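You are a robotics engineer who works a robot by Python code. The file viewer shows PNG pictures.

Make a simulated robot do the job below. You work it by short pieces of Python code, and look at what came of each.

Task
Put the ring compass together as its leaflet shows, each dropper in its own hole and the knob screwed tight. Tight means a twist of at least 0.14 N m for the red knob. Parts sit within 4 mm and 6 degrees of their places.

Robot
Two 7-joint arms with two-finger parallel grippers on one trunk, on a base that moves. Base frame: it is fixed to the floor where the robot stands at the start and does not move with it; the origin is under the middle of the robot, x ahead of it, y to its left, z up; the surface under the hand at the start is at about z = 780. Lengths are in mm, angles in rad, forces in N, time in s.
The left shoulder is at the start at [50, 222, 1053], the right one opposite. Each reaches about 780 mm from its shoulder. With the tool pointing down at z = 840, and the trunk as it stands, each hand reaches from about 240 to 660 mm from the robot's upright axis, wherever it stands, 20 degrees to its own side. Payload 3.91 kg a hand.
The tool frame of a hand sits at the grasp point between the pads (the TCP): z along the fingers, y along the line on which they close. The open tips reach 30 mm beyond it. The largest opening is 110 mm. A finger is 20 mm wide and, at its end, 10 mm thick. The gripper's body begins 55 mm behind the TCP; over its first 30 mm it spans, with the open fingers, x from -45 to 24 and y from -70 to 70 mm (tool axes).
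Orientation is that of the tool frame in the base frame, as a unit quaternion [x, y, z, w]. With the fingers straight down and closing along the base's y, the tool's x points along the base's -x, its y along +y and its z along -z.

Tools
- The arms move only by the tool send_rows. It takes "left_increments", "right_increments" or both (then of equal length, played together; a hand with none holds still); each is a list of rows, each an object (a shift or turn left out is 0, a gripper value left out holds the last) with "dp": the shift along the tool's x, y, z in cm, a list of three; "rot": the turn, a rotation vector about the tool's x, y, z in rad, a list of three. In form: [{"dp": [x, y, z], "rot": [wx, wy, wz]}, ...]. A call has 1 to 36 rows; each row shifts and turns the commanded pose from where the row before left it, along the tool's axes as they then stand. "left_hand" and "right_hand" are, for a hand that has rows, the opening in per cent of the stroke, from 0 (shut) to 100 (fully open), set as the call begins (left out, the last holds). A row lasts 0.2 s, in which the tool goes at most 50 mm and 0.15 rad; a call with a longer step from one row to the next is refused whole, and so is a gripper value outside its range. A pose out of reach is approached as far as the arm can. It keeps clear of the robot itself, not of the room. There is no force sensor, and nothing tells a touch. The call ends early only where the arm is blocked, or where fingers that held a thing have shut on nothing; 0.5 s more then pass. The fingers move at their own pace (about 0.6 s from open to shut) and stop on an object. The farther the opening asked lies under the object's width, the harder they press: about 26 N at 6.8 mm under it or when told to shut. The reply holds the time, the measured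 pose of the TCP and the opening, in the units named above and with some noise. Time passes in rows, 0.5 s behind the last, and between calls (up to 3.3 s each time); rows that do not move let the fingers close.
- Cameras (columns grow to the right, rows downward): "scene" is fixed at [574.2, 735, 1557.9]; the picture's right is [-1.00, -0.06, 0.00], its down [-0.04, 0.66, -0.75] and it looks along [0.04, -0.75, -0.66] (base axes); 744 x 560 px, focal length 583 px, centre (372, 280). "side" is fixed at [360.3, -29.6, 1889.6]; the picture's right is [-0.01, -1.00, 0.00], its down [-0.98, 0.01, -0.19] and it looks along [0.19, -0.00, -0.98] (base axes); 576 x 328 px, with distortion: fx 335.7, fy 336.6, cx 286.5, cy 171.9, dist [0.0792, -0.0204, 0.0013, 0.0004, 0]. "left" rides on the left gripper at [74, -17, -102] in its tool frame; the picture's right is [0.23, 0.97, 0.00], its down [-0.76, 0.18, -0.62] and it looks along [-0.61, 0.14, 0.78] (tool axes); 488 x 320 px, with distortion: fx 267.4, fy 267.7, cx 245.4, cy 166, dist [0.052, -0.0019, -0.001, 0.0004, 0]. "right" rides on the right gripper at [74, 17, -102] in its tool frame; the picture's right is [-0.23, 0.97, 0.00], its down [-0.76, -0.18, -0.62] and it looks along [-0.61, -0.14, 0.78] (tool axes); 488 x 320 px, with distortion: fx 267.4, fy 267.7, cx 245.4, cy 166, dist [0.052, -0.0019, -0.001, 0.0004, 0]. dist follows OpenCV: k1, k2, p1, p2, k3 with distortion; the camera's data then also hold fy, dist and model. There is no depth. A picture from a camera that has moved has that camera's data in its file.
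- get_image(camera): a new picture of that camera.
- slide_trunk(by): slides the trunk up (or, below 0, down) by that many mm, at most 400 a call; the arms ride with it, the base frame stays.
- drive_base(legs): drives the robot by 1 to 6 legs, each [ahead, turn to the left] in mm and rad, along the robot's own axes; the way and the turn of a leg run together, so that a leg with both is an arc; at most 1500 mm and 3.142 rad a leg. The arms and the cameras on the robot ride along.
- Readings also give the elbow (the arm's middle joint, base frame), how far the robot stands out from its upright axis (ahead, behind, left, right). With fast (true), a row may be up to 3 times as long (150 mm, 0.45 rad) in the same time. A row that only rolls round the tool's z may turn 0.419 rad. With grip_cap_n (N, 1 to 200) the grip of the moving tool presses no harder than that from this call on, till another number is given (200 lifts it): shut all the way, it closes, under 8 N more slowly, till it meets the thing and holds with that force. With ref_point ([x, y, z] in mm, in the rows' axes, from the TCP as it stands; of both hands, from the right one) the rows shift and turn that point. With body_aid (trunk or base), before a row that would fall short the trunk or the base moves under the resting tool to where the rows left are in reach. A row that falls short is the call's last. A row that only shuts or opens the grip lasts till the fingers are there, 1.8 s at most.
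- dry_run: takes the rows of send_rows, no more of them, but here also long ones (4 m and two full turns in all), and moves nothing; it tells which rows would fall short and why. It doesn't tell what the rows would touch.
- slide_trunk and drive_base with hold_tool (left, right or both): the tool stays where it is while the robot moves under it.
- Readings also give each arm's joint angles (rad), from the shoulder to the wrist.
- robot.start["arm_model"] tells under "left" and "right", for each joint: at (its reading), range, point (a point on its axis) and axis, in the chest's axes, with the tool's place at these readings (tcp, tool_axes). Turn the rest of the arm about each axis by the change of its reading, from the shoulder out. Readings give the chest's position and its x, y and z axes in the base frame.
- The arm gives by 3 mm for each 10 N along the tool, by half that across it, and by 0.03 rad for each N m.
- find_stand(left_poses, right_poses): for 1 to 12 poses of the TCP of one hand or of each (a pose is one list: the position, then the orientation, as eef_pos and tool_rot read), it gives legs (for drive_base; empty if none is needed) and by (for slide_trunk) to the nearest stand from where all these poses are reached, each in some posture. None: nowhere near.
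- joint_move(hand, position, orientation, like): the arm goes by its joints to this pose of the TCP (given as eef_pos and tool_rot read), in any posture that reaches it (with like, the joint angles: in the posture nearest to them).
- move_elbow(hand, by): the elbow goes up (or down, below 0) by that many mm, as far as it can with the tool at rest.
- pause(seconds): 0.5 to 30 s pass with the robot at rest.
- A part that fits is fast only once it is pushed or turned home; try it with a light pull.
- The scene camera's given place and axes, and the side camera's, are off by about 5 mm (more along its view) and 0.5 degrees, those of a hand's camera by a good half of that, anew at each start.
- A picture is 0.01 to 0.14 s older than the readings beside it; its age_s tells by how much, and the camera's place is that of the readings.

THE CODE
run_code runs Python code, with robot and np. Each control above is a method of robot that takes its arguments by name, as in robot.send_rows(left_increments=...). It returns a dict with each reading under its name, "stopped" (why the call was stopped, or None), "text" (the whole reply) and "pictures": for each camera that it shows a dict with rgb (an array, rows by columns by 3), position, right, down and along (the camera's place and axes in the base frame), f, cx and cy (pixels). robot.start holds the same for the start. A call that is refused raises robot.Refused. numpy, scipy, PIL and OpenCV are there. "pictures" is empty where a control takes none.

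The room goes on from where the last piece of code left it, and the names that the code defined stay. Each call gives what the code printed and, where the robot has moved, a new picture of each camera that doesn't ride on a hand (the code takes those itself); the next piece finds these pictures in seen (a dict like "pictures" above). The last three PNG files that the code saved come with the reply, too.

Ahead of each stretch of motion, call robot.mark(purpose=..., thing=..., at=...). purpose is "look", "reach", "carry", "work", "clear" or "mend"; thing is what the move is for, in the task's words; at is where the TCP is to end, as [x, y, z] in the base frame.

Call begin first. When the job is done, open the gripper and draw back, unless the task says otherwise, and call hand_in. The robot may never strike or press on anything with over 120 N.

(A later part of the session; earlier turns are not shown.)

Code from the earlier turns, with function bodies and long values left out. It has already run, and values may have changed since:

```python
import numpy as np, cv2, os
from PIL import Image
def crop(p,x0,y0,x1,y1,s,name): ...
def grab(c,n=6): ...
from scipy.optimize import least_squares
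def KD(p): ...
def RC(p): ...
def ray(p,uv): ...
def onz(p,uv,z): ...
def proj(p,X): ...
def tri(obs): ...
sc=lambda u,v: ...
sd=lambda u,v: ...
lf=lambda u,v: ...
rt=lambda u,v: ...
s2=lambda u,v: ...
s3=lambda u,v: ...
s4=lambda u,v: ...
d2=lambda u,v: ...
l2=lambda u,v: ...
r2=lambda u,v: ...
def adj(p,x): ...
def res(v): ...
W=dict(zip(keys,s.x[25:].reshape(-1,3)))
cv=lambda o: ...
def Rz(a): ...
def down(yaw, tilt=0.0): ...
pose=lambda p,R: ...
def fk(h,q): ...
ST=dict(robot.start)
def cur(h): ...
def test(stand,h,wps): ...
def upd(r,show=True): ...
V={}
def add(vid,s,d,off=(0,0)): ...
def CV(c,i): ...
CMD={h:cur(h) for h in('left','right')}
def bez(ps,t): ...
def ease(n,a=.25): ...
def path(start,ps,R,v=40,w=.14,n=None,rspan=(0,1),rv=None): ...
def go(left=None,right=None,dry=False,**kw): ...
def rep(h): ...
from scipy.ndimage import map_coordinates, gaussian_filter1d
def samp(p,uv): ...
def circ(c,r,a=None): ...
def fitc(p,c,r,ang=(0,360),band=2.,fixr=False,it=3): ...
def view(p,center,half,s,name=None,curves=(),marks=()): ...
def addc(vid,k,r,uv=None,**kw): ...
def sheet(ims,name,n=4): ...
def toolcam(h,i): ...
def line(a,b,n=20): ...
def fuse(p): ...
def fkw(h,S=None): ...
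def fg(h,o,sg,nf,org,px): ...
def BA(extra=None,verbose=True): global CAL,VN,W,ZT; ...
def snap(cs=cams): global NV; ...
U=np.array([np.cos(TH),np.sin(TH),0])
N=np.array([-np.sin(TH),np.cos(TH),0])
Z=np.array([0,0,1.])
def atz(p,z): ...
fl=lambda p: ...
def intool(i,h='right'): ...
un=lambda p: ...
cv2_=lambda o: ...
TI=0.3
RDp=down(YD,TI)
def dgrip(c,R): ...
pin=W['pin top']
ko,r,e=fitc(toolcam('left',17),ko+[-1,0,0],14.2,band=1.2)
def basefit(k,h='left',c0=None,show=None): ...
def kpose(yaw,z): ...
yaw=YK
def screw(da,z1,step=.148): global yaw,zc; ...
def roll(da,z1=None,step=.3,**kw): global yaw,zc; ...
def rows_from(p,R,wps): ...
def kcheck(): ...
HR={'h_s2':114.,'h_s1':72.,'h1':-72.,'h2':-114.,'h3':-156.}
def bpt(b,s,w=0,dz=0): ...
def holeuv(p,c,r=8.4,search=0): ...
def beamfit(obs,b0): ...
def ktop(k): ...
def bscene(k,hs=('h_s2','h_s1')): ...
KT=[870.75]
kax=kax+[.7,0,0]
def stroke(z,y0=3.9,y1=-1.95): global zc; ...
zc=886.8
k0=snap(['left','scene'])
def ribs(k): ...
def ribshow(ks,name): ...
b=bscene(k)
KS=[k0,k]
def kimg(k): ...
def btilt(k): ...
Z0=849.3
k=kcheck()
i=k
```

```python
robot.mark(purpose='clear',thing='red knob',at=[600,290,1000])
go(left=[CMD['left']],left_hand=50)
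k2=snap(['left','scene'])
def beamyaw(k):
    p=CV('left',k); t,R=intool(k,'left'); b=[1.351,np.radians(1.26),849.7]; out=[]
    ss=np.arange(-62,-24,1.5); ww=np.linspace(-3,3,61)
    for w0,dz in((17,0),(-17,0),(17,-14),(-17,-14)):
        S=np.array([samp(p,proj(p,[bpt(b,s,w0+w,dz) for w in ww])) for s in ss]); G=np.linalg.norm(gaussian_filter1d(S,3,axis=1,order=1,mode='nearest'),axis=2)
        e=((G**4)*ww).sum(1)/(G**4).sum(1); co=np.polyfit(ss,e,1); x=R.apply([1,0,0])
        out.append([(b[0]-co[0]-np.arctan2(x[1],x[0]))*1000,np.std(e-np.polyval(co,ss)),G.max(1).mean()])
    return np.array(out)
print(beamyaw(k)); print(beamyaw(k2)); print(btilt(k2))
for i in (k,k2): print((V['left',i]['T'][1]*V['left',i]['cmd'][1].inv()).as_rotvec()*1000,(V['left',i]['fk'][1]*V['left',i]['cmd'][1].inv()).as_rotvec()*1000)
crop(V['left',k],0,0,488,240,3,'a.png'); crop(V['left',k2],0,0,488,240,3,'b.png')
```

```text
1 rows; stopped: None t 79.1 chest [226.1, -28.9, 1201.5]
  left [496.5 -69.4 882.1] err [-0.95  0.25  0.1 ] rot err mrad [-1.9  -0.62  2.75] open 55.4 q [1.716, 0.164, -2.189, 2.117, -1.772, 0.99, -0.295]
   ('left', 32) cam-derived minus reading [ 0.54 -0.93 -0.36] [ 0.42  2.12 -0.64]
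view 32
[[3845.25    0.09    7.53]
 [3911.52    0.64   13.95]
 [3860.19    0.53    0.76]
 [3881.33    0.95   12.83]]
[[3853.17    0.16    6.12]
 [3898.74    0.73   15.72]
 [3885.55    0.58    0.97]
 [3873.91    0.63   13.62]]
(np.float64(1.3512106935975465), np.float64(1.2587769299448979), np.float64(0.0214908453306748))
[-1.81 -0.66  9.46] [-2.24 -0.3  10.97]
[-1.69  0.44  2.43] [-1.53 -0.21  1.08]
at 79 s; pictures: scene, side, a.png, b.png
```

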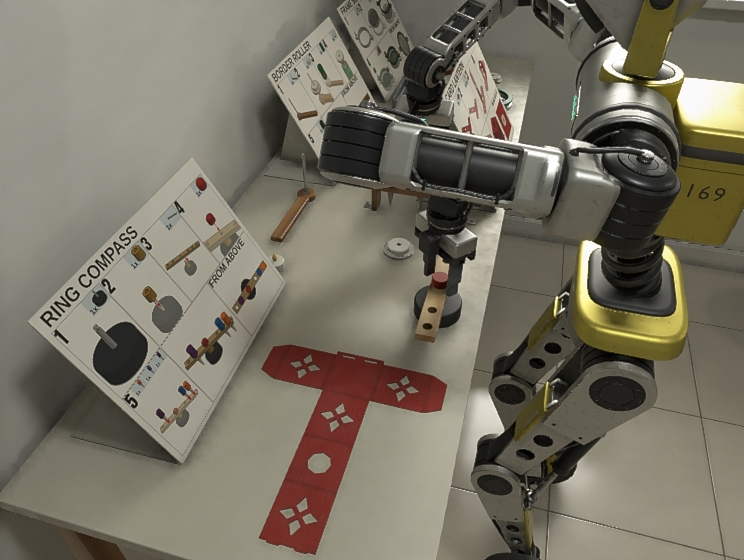

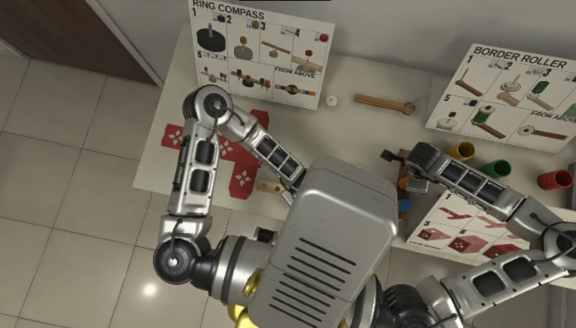

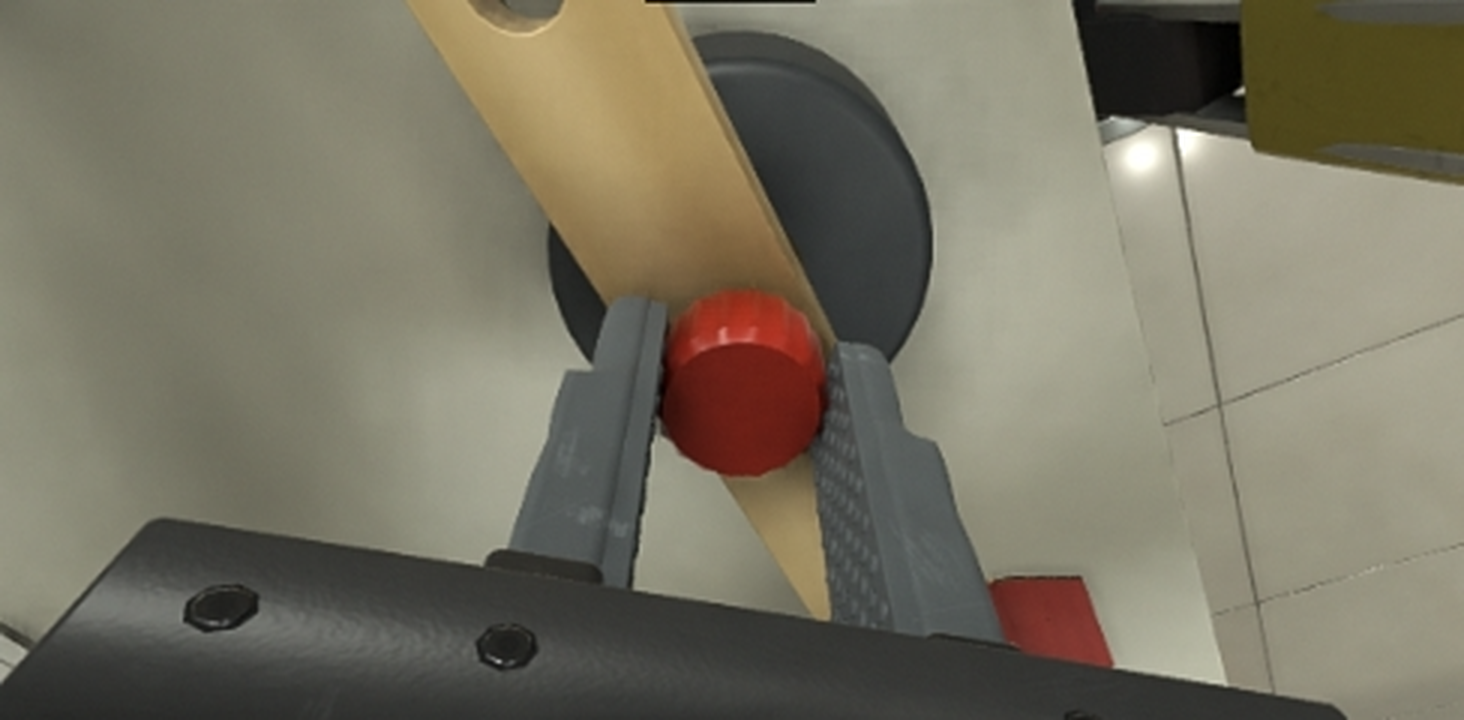

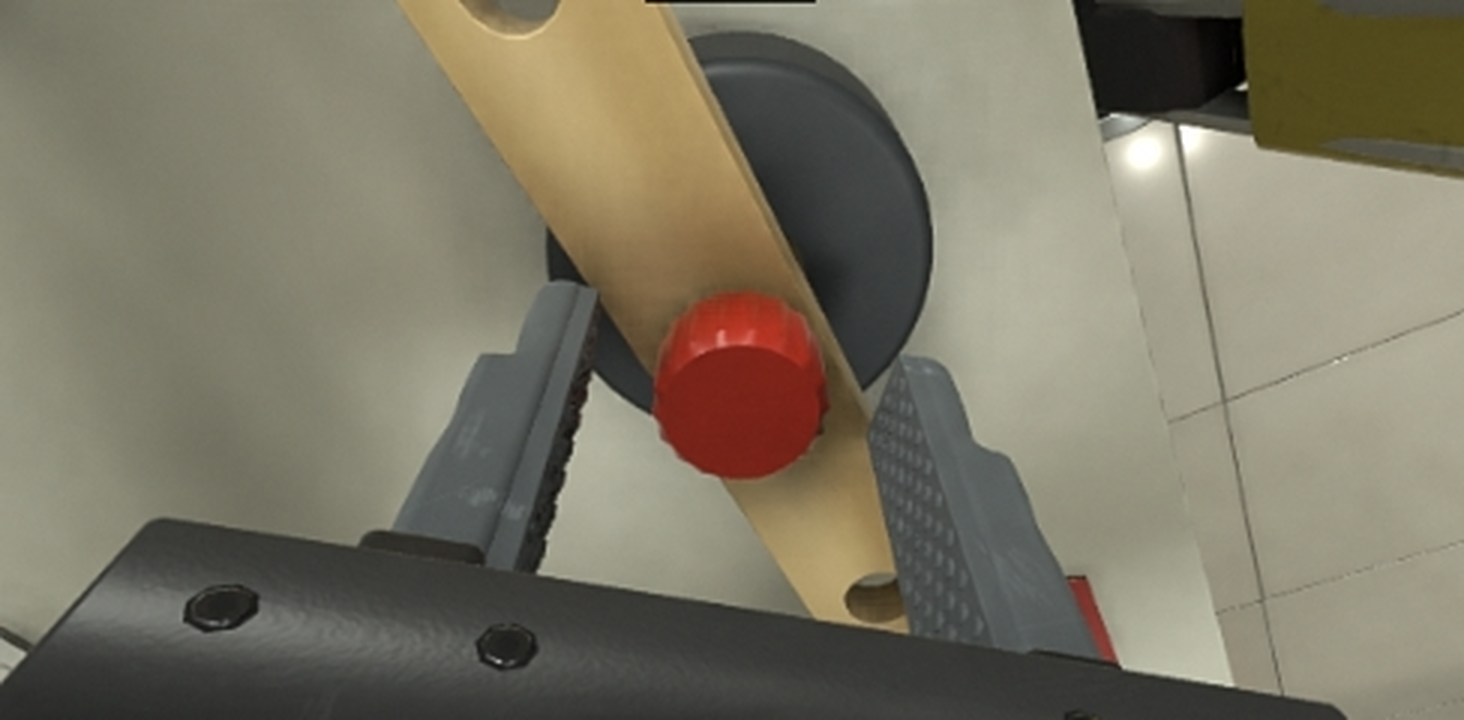

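```python
xy=lambda u,n,z:u*U+n*N+z*Z
park=xy(690,400,1000)
og=dgrip(W['orange'],RDp); RO=np.array([.7,-.1,.7])
wl=path(CMD['left'],[atz(kax,960),atz(kax+30*N+15*U,1005),park],CMD['left'][1],v=45)
wr=path(CMD['right'],[atz(og+RO,930),og+RO],RDp,v=18)
wr=[CMD['right']]*max(0,len(wl)-len(wr)-2)+wr
go(wl,wr,dry=True)
robot.mark(purpose='reach',thing='orange dropper (left hand draws back from the knob)',at=fl(og))
go(wl,wr)
k=snap(); print(un(np.array(ST['right_elbow'])))
p=CV('right',k); c,r,e=fitc(p,W['orange'],17); t,R=intool(k); print(c,r,e,R.inv().apply(c-t))
crop(V['right',k],0,0,488,240,3,'a.png'); view(CV('side',k),W['orange']+[0,0,80],70,7,'b.png')
```

```text
14 rows: every row is in reach
14 rows; stopped: None t 82.3 chest [226.8, -29.2, 1202.8]
  left [ 757.9  239.8 1000.7] err [-2.76  0.02  0.7 ] rot err mrad [-2.52  1.28  2.75] open 55.4 q [1.969, 1.141, -2.138, 1.616, -1.412, 1.363, -1.85]
  right [ 530.  -388.3  886. ] err [ 0.59  1.89 -2.11] rot err mrad [ 4.24 -0.86  1.8 ] open 54.4 q [1.662, 0.862, -2.162, 1.97, -1.868, 1.337, -0.414]
   ('left', 33) cam-derived minus reading [ 0.79 -1.64 -0.14] [ 1.77  0.73 -2.41]
   ('right', 33) cam-derived minus reading [ 0.36 -2.29  1.19] [-1.6   0.79 -0.39]
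view 33
[ 471.13 -426.05 1210.1 ]
[ 528.38 -393.2   891.95] 17.17099067337819 0.2708687909973033 [-5.45 -0.93 -3.93]
b.png origin 349 106 scale 7
at 82 s; pictures: scene, side, a.png, b.png
```

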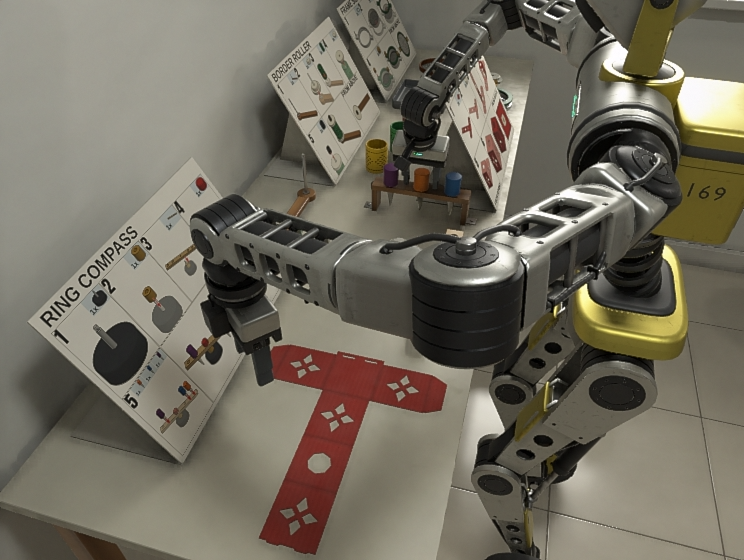

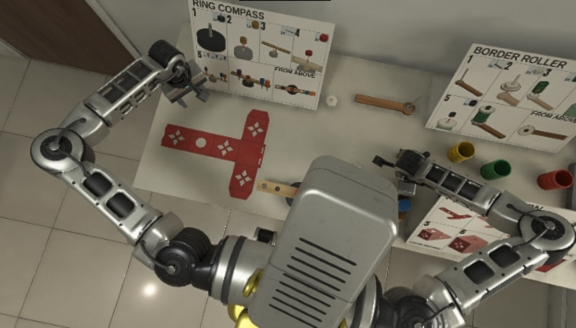

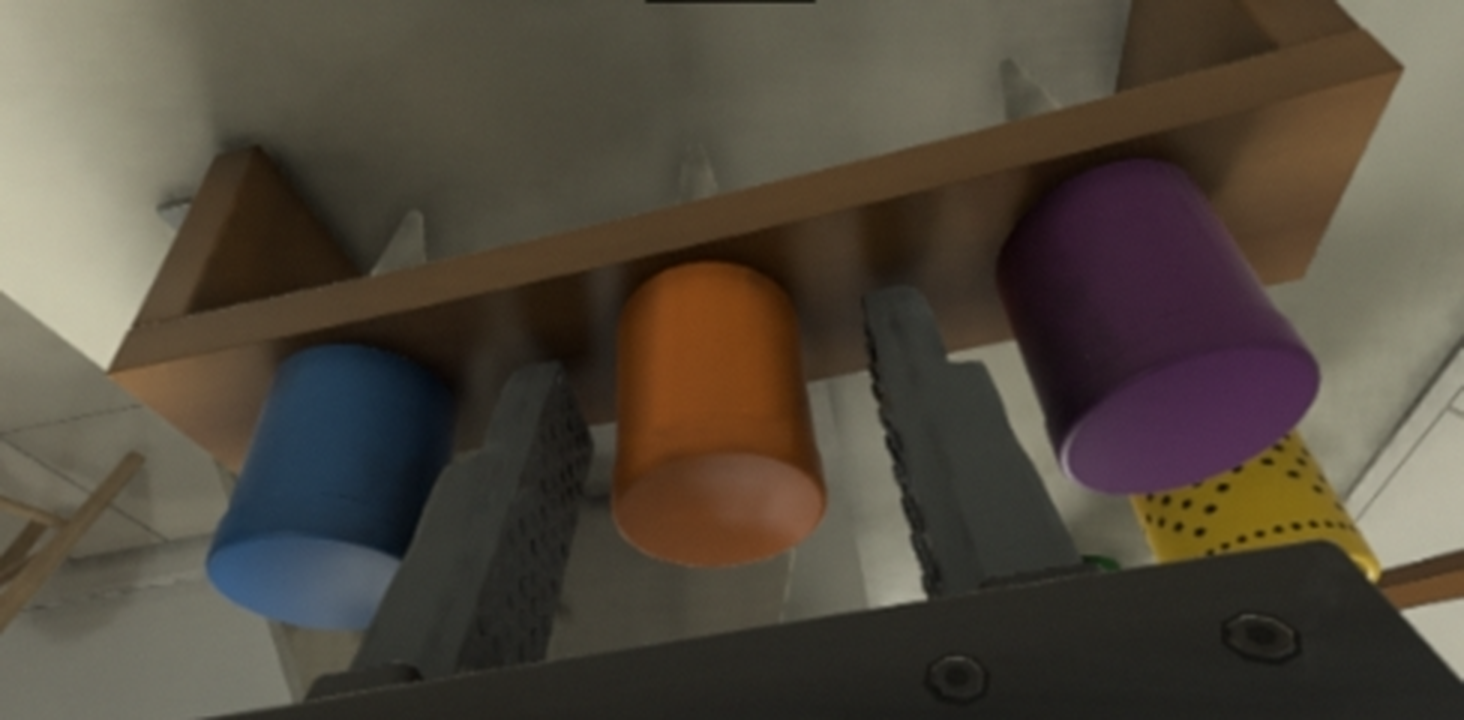

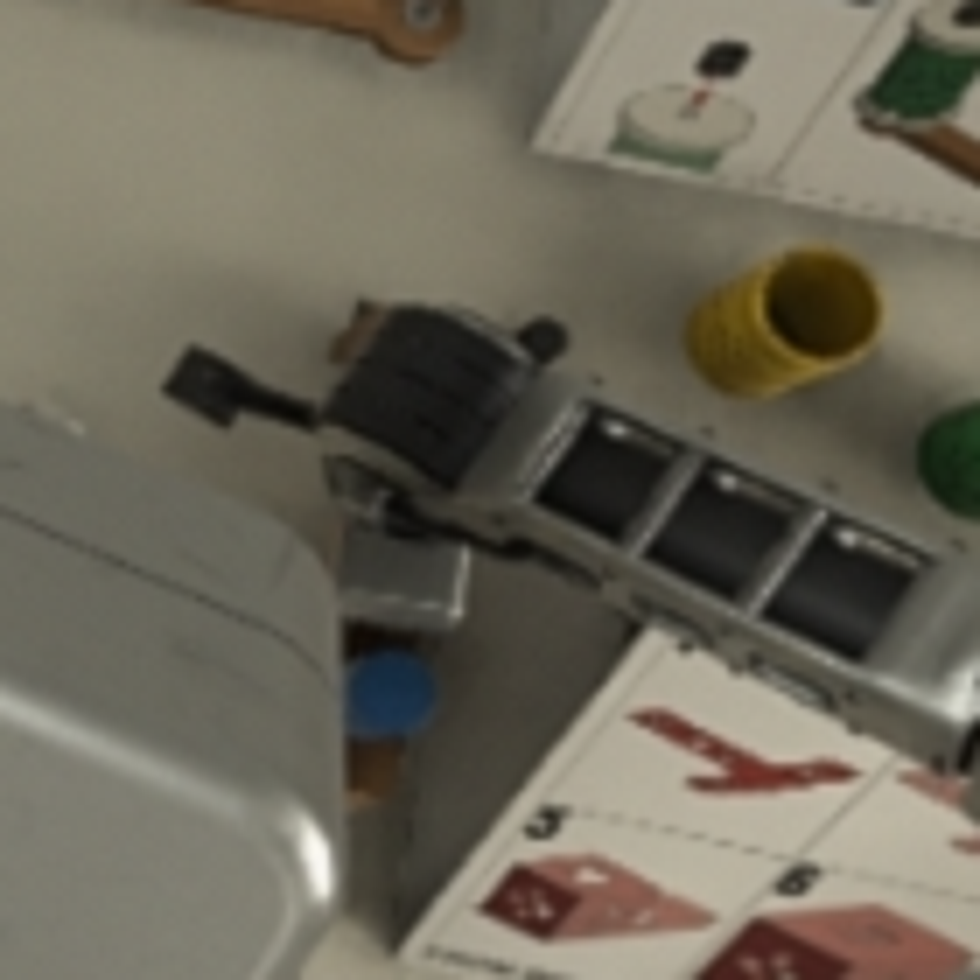

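```python
B=np.array([1.351,np.radians(1.2),850.,pin[0],pin[1]])
def pick(name):
    global dtop,dax,dtip
    go(right=[CMD['right']],right_hand=0,grip_cap_n=12)
    k=snap(['right']); p=CV('right',k); c,r,e=fitc(p,W[name],17); t,R=intool(k); print('top',c,r,e)
    c=(c+W[name])/2; dtop=R.inv().apply(c-t); dtop[1]=0; dax=R.inv().apply([0,0,-1.]); dax[1]=0; dtip=dtop+105*dax; print(dtop,dtip); return k
def over(hole,R,h=12):
    return hole+[0,0,h]-R.apply(dtip)+RO
kp=pick('orange')
assert 28<ST['right_opening']<37
RB=down(B[0]-np.pi,TI); hole=bpt(B,HR['h3']); tg=over(hole,RB); p0=CMD['right'][0]; print(hole,tg)
robot.mark(purpose='carry',thing='orange dropper',at=fl(tg-[0,0,74]))
w=path(CMD['right'],[atz(p0,940),atz(p0,975),atz(p0,995),atz(p0,1000),atz(tg,1000),atz(tg,990),tg],RB,v=28)
print(np.array([un(a)-un(p0) for a,b in w]))
go(right=w)
k=snap(['right','scene']); t,R=intool(k); p=CV('right',k)
crop(V['right',k],0,0,488,240,3,'a.png'); view(p,hole,40,12,'b.png',curves=[circ(hole,8.3)],marks=[t+R.apply(dtip)])
```

```text
1 rows; stopped: None t 84.0 chest [226.8, -29.1, 1202.8]
  right [ 530.  -388.3  886.2] err [ 0.59  1.89 -1.91] rot err mrad [ 4.24 -0.86  1.8 ] open 34.4 q [1.662, 0.862, -2.162, 1.972, -1.868, 1.337, -0.415]
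   ('right', 34) cam-derived minus reading [ 0.36 -2.29  1.2 ] [-1.72  0.62 -0.54]
view 34
top [ 529.07 -394.18  891.95] 16.272125605783923 0.2791281360033908
[-5.98  0.   -3.56] [24.71  0.   96.86]
[ 462.22 -222.46  846.73] [ 464.02 -217.66  959.26]
[[  -0.      0.      3.84]
 [  -0.      0.     15.36]
 [  -0.02    0.04   34.55]
 [  -0.6     0.92   61.39]
 [  -5.57    8.46   86.25]
 [ -18.26   27.73   99.28]
 [ -32.78   49.79  104.06]
 [ -47.53   72.19  105.57]
 [ -62.31   94.63  105.08]
 [ -77.02  116.97  102.6 ]
 [ -91.41  138.83   96.7 ]
 [ -99.95  151.81   86.04]
 [-101.44  154.07   74.99]
 [-101.47  154.11   71.15]]
14 rows; stopped: None t 87.2 chest [226.8, -29.1, 1202.9]
  right [ 462.1 -216.2  956.4] err [-1.92  1.46 -2.86] rot err mrad [ 2.95  0.27 -3.87] open 34.4 q [1.738, 0.445, -1.984, 2.286, -1.614, 1.504, 0.222]
   ('right', 35) cam-derived minus reading [ 0.87 -2.34  0.08] [-1.26 -0.45 -0.58]
view 35
b.png origin 192 -1 scale 12
at 87 s; pictures: scene, side, a.png, b.png
```

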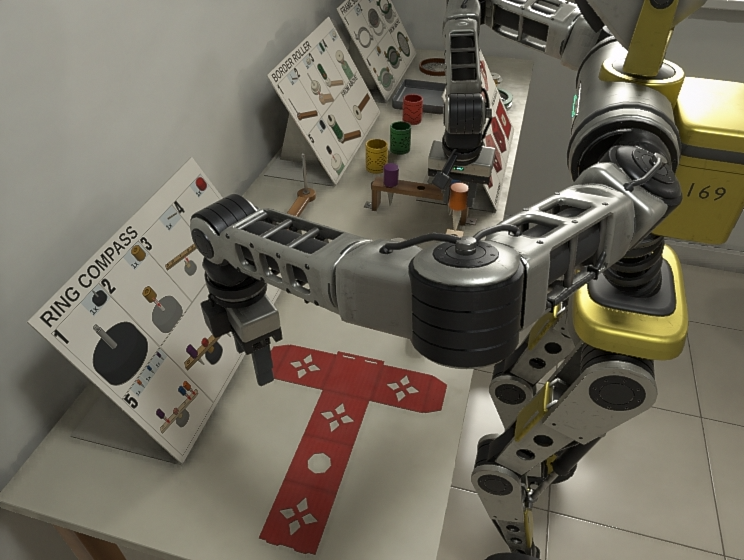

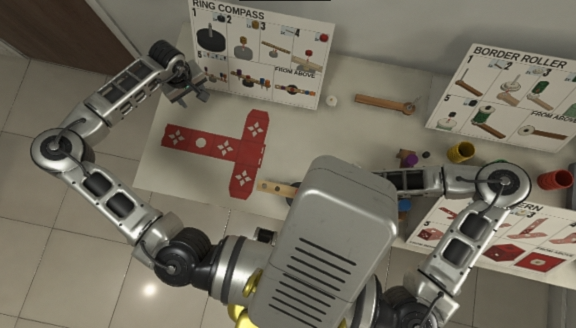

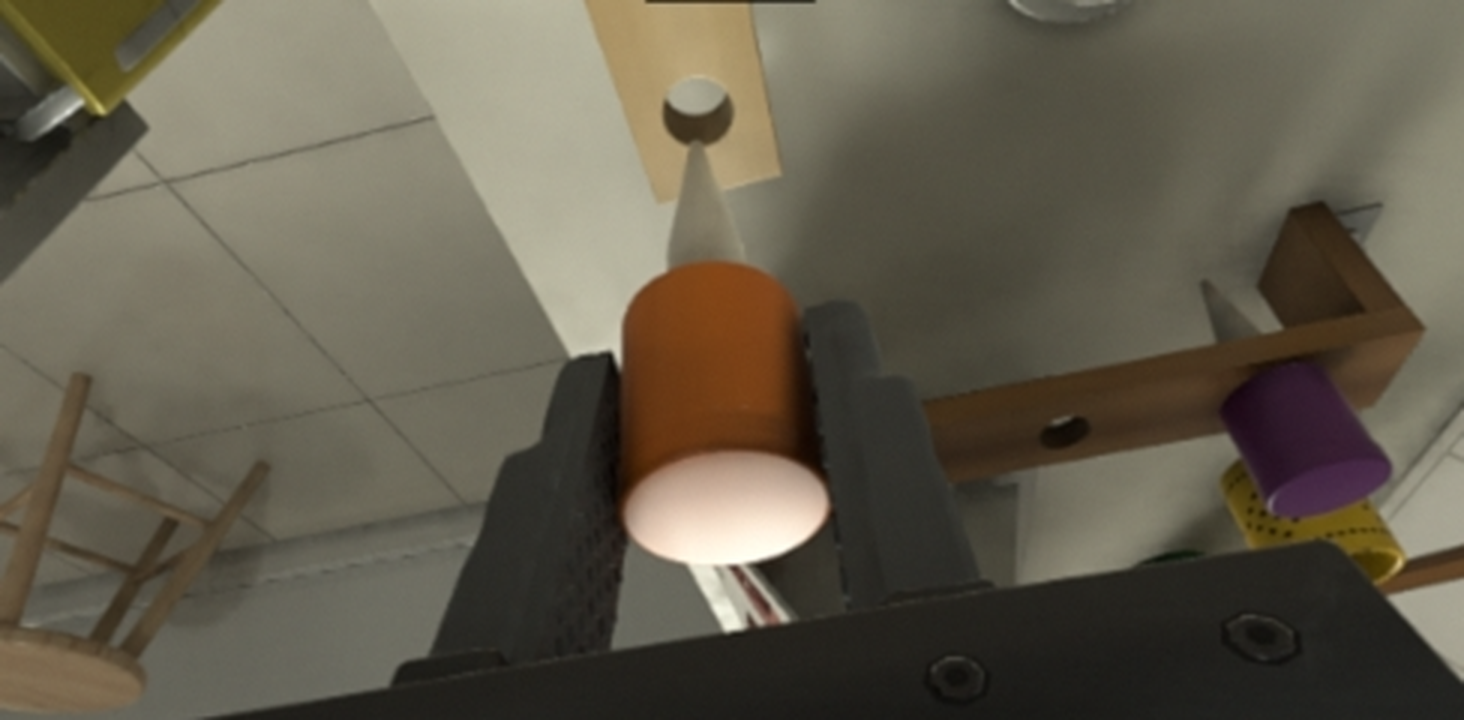

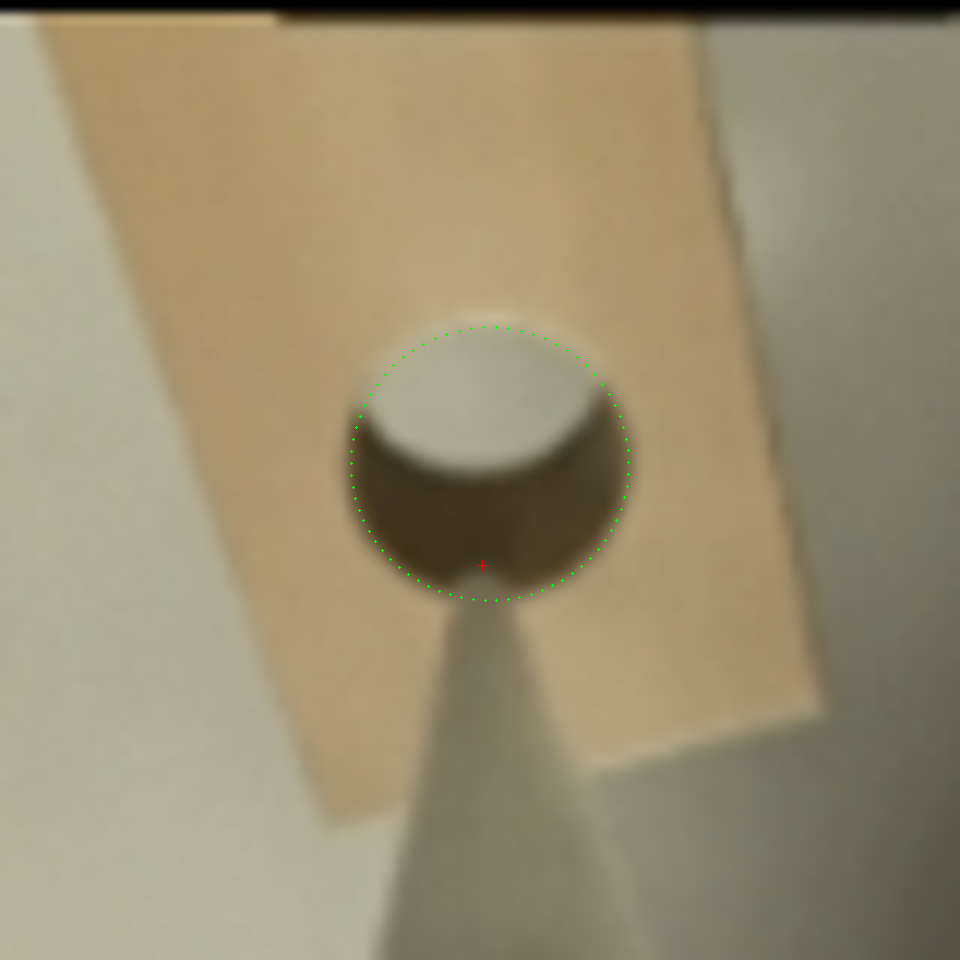

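```python
def zfor(p,c,uv,z0,z1):
    zs=np.arange(z0,z1,.1); d=[np.linalg.norm(proj(p,atz(c,z))[0]-uv) for z in zs]; return zs[np.argmin(d)],min(d)
uv,r,e=holeuv(p,onz(p,(1064/3,431/3),850)); print('rack top',zfor(p,W['orange'],uv,840,860),r)
print('rack corner',tri([(CV('right',33),(110/3,374/3)),(CV('right',17),(229/3,127/3)),(CV('scene',0),(360+982/9,130+628/9))]),tri([(CV('right',33),(1403/3,68/3)),(CV('right',35),(1424/3,327/3)),(CV('scene',0),(360+108/9,130+500/9))]))
def align(k,hole):
    p=CV('right',k); t,R=intool(k); c,r,e=fitc(p,hole,8.4,ang=(150,240,280,370)); d=c-(t+R.apply(dtop+48*dax)); print('hole',c,r,e,'off',d,'tip off',c-(t+R.apply(dtip)),'t-cmd',t-CMD['right'][0]); return d
d=align(k,hole)
tg2=CMD['right'][0]+[d[0]*.8,d[1]*.6,d[2]+6.3]; print(tg2)
go(right=path(CMD['right'],[atz(tg2,945),atz(tg2,920),tg2+[0,0,5]],RB,v=16)+[(tg2+[0,0,2],RB),(tg2,RB)])
k=snap(['right','scene']); t,R=intool(k); p=CV('right',k); print(t+R.apply(dtop))
crop(V['right',k],0,0,488,240,3,'a.png'); view(p,hole,75,7,'b.png',curves=[circ(bpt(B,HR['h2']),8.3),np.vstack([line(bpt(B,-80,w),bpt(B,-178,w),40) for w in(-17,17)])]); view(CV('scene',k),hole,40,12,'c.png')
```

```text
rack top (np.float64(850.8000000000025), np.float64(1.1645396905859513)) 9.009802720671228
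rack corner (array([ 424.04, -351.92,  848.55]), array([0.68, 0.63, 1.26])) (array([ 638.61, -398.87,  849.31]), array([0.97, 0.86, 0.22]))
hole [ 462.19 -222.2   846.73] 8.449192606691495 0.05118487216889367 off [  0.72  -0.22 -66.86] tip off [ 0.77 -0.16 -9.86] t-cmd [-1.48  0.29 -2.83]
[ 464.6  -217.79  898.7 ]
7 rows; stopped: None t 89.1 chest [226.8, -29.1, 1202.9]
  right [ 463.3 -217.3  898.4] err [-1.3   0.49 -0.3 ] rot err mrad [ 2.95  0.27 -3.87] open 34.4 q [1.606, 0.407, -2.091, 2.213, -1.787, 1.438, 0.244]
   ('right', 36) cam-derived minus reading [-0.   -0.35  0.73] [-0.73 -0.49  0.71]
view 36
[ 462.27 -222.03  903.92]
b.png origin 161 17 scale 7
c.png origin 414 195 scale 12
at 89 s; pictures: scene, side, a.png, b.png, c.png
```

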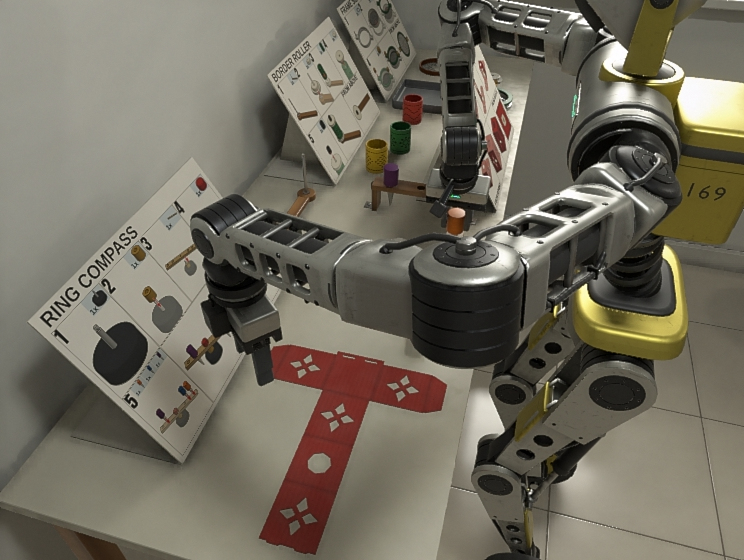

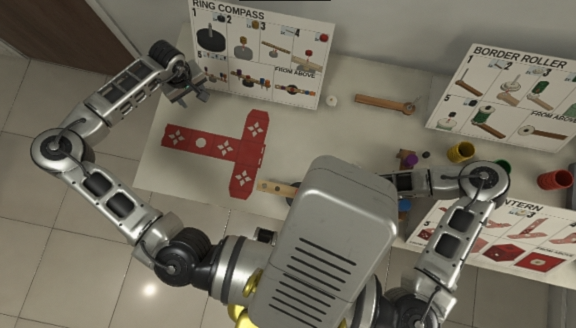

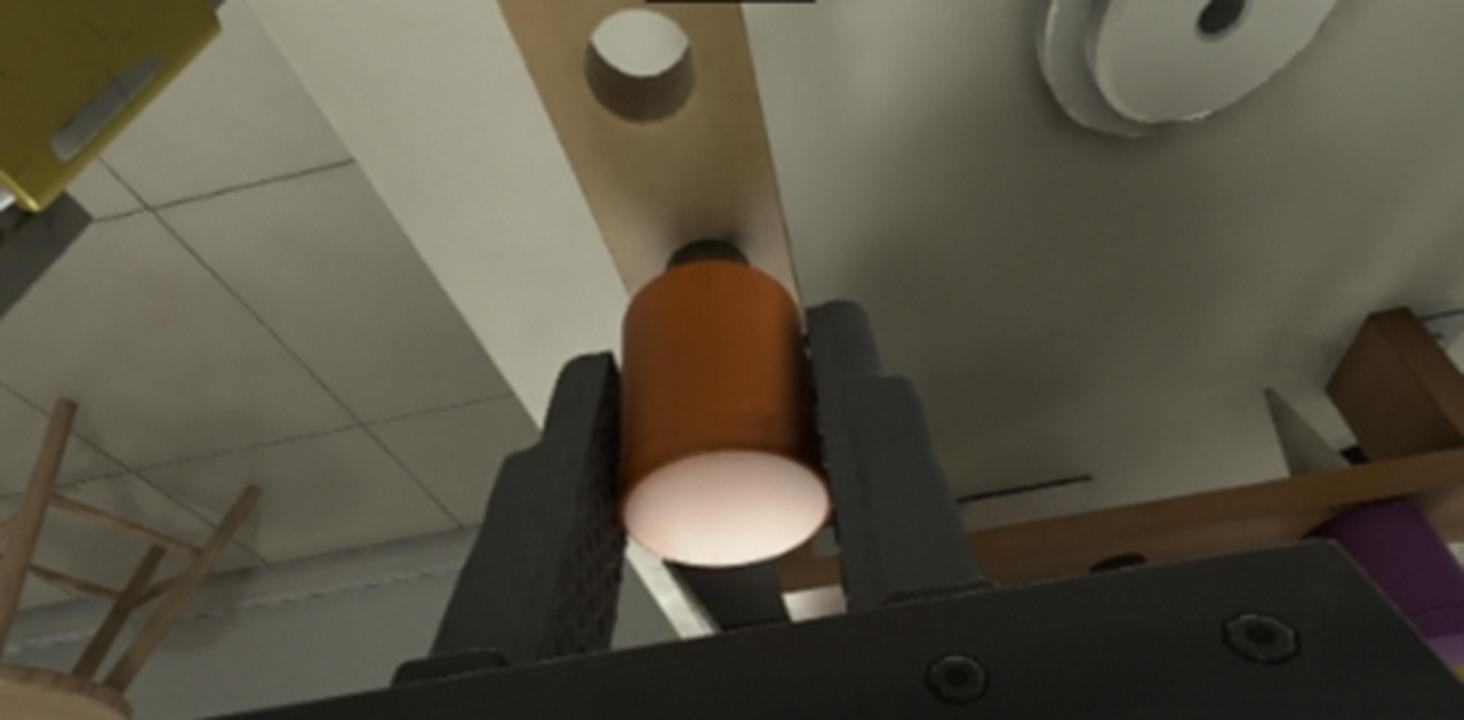

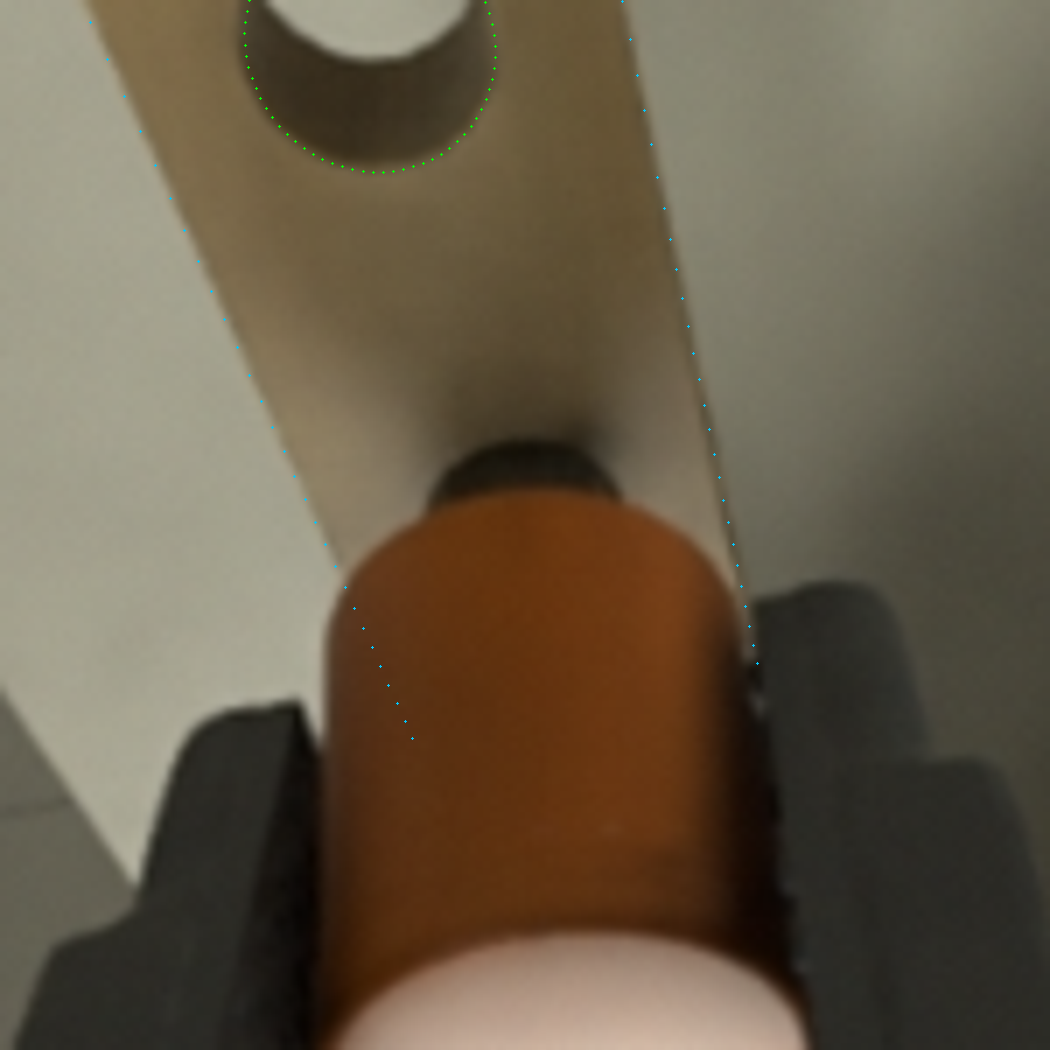

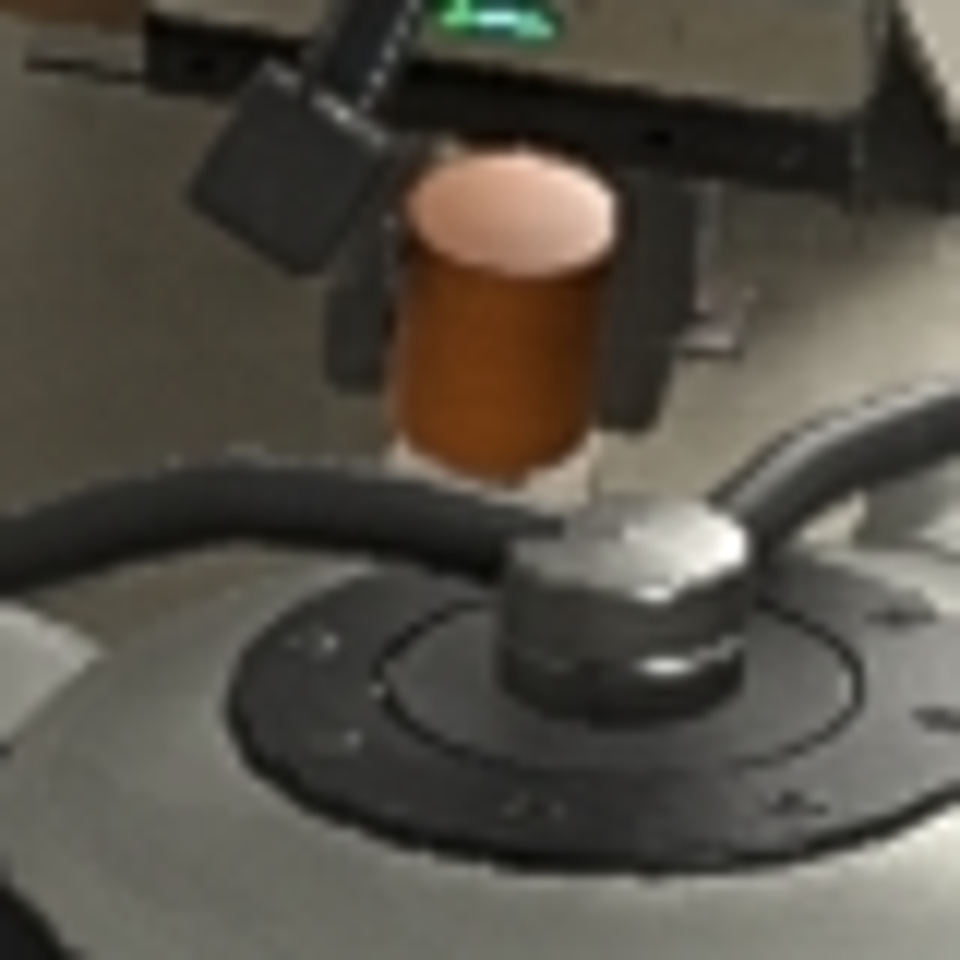

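```python
tg2=tg2-[0,0,14.7]
go(right=[(tg2+[0,0,z],RB) for z in (9,3,0)])
k=snap(['right']); t,R=intool(k); p=CV('right',k); top=t+R.apply(dtop); print(top,fitc(p,bpt(B,HR['h2']),8.4))
crop(V['right',k],0,0,488,240,3,'a.png')
if top[2]<891.5:
    robot.mark(purpose='clear',thing='orange dropper',at=fl(tg2))
    go(right=[CMD['right']],right_hand=50)
    k2=snap(['right','scene']); p=CV('right',k2); print(fitc(p,top,17),fitc(p,bpt(B,HR['h2']),8.4))
    crop(V['right',k2],0,0,488,240,3,'b.png')
```

```text
3 rows; stopped: None t 90.0 chest [226.9, -29.1, 1202.9]
  right [ 464.2 -215.6  882.5] err [-0.4   2.19 -1.5 ] rot err mrad [-0.01  0.81 -2.59] open 34.4 q [1.571, 0.393, -2.114, 2.183, -1.826, 1.422, 0.246]
   ('right', 37) cam-derived minus reading [-0.17 -1.57  2.55] [ 1.26 -2.69  0.53]
view 37
[ 463.08 -220.93  888.94] (array([ 471.47, -180.75,  847.61]), np.float64(8.578357513214941), np.float64(0.060788748848436214))
1 rows; stopped: None t 90.6 chest [226.8, -29.1, 1202.9]
  right [ 464.7 -216.   883.8] err [ 0.1   1.79 -0.2 ] rot err mrad [ 4.24 -0.85 -0.9 ] open 55.2 q [1.573, 0.394, -2.115, 2.187, -1.827, 1.422, 0.248]
   ('right', 38) cam-derived minus reading [-2.12 -1.54  0.59] [-3.31 -0.79 -2.52]
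view 38
(array([ 462.92, -222.22,  888.94]), np.float64(15.941904582880623), np.float64(0.1484578524676392)) (array([ 471.61, -180.54,  847.61]), np.float64(8.551274026509708), np.float64(0.09606949946010701))
at 91 s; pictures: scene, side, a.png, b.png
```

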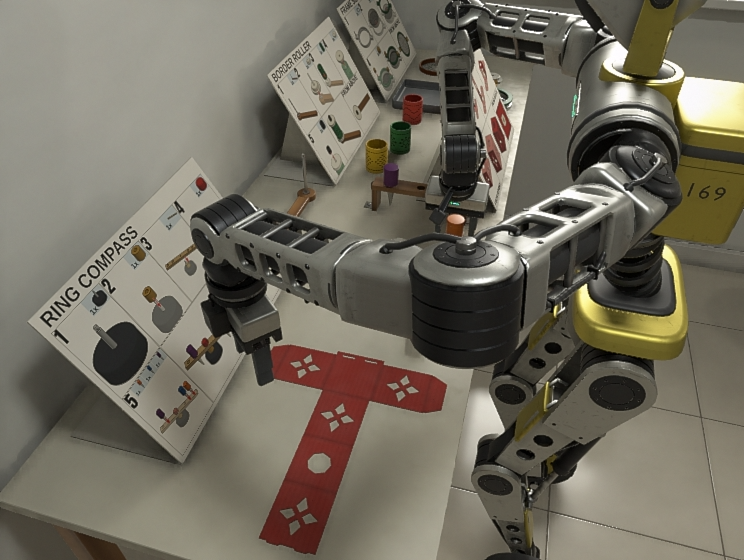

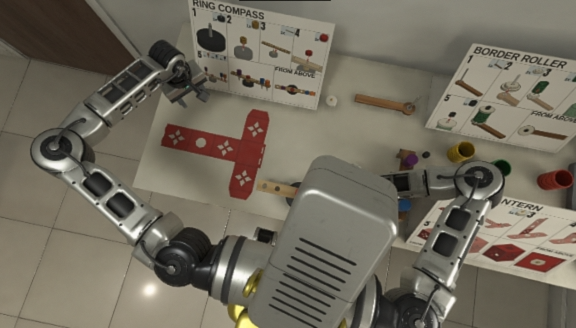

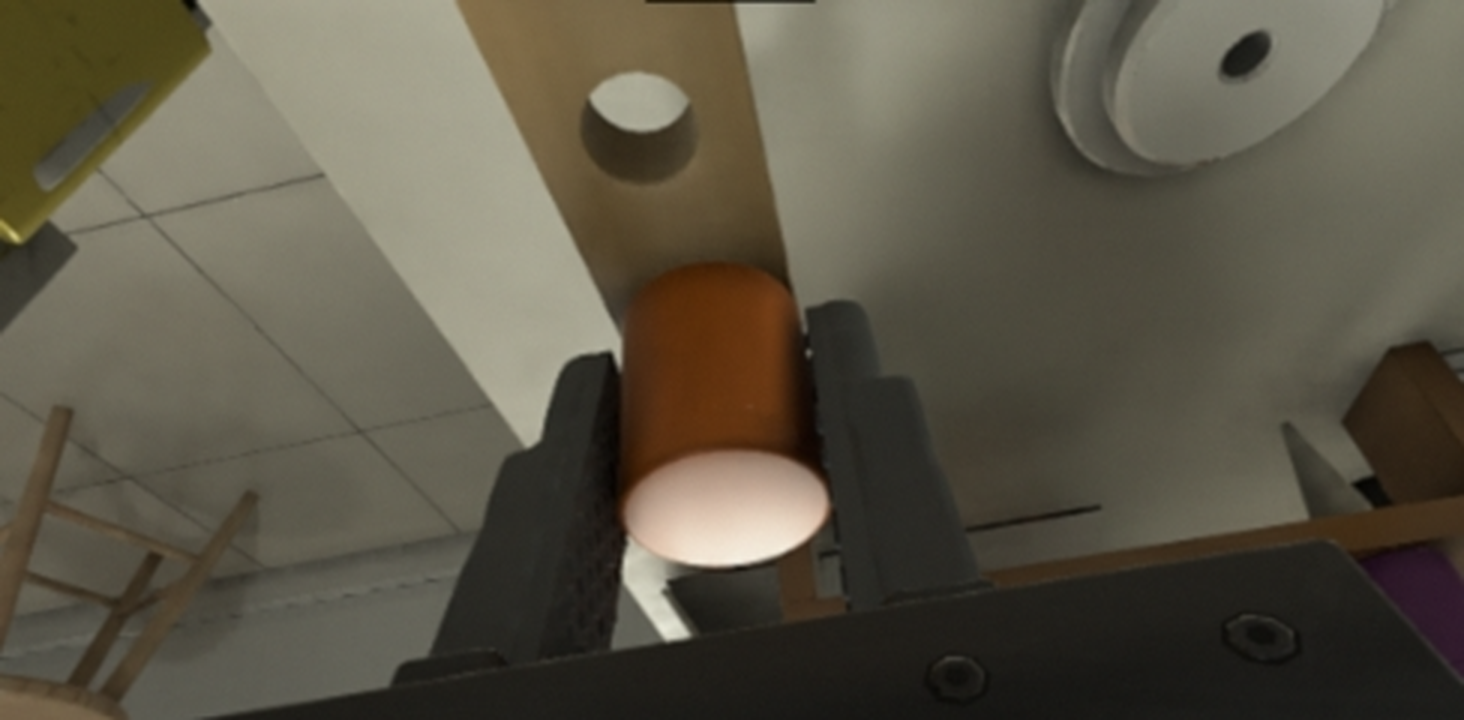

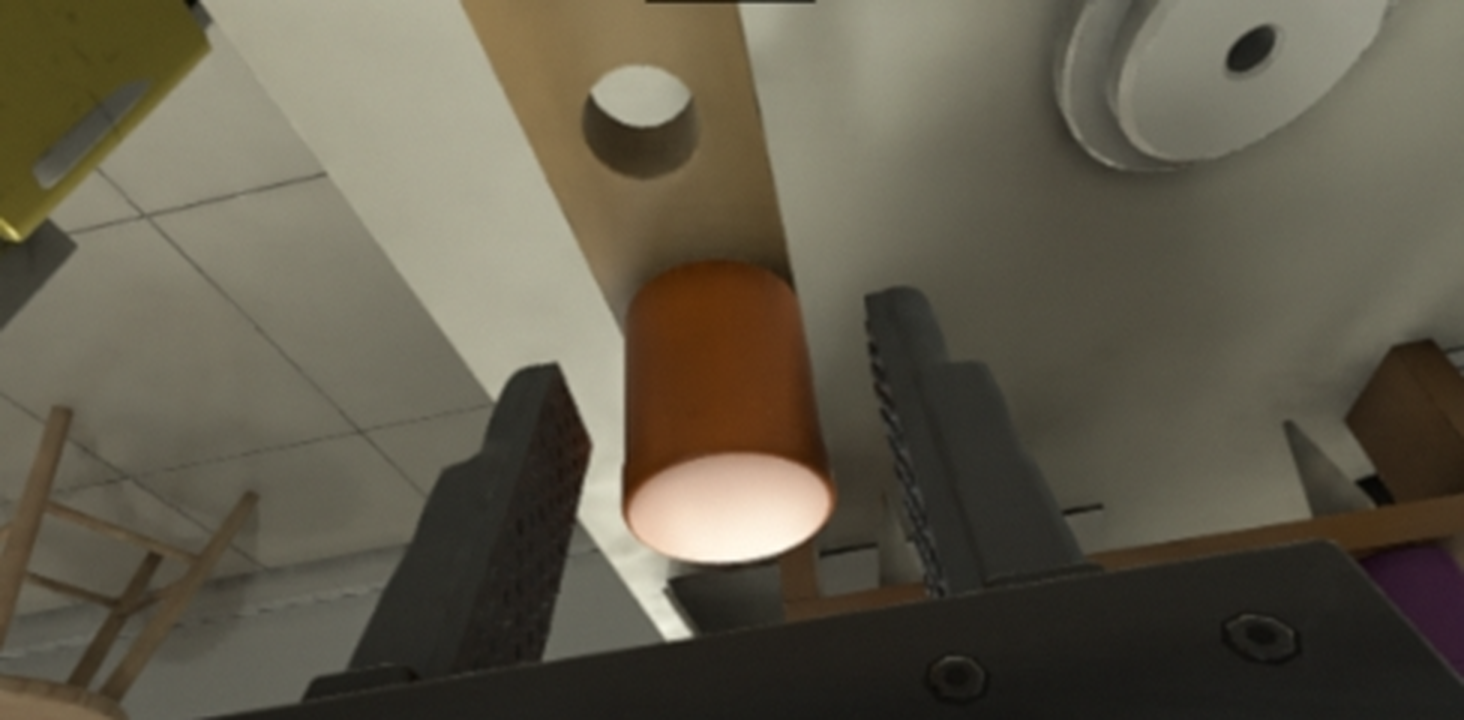

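```python
RO=np.array([.6,-.5,1.2])
bg=dgrip(W['blue'],RDp)+RO; p0=CMD['right'][0]
w=path(CMD['right'],[atz(p0-10*N,935),atz(p0-35*N,960),atz(bg+35*N,960),atz(bg+10*N,935),bg],RDp,v=26)
print(np.array([un(a) for a,b in w])); go(right=w,dry=True)
robot.mark(purpose='reach',thing='blue dropper',at=fl(bg))
go(right=w)
k=snap(['right','scene','side']); print(un(np.array(ST['right_elbow'])))
p=CV('right',k); c,r,e=fitc(p,W['blue'],17); t,R=intool(k); print(c,r,e,R.inv().apply(c-t))
crop(V['right',k],0,0,488,240,3,'a.png')
```

```text
[[ 500.93 -111.99  887.99]
 [ 501.01 -115.24  899.77]
 [ 501.88 -124.19  917.99]
 [ 504.98 -141.52  934.73]
 [ 509.96 -163.38  944.26]
 [ 515.78 -186.84  947.56]
 [ 521.67 -210.43  945.41]
 [ 526.86 -232.82  937.31]
 [ 530.33 -251.4   922.03]
 [ 531.41 -261.44  904.43]
 [ 531.51 -265.08  892.76]
 [ 531.51 -266.01  888.79]]
12 rows: every row is in reach
12 rows; stopped: None t 93.5 chest [226.9, -29.1, 1203.0]
  right [ 461.6 -372.7  885. ] err [ 0.95  2.89 -3.79] rot err mrad [ 0.17  0.58 -1.12] open 55.2 q [1.609, 1.002, -2.162, 2.232, -2.007, 1.41, -0.265]
   ('right', 39) cam-derived minus reading [ 0.55 -1.74  1.71] [ 0.52 -2.25  0.11]
view 39
[ 439.45 -449.33 1196.8 ]
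[ 460.37 -377.23  892.13] 16.248433405910873 0.1053794576094873 [-5.58 -0.65 -4.84]
at 93 s; pictures: scene, side, a.png
```

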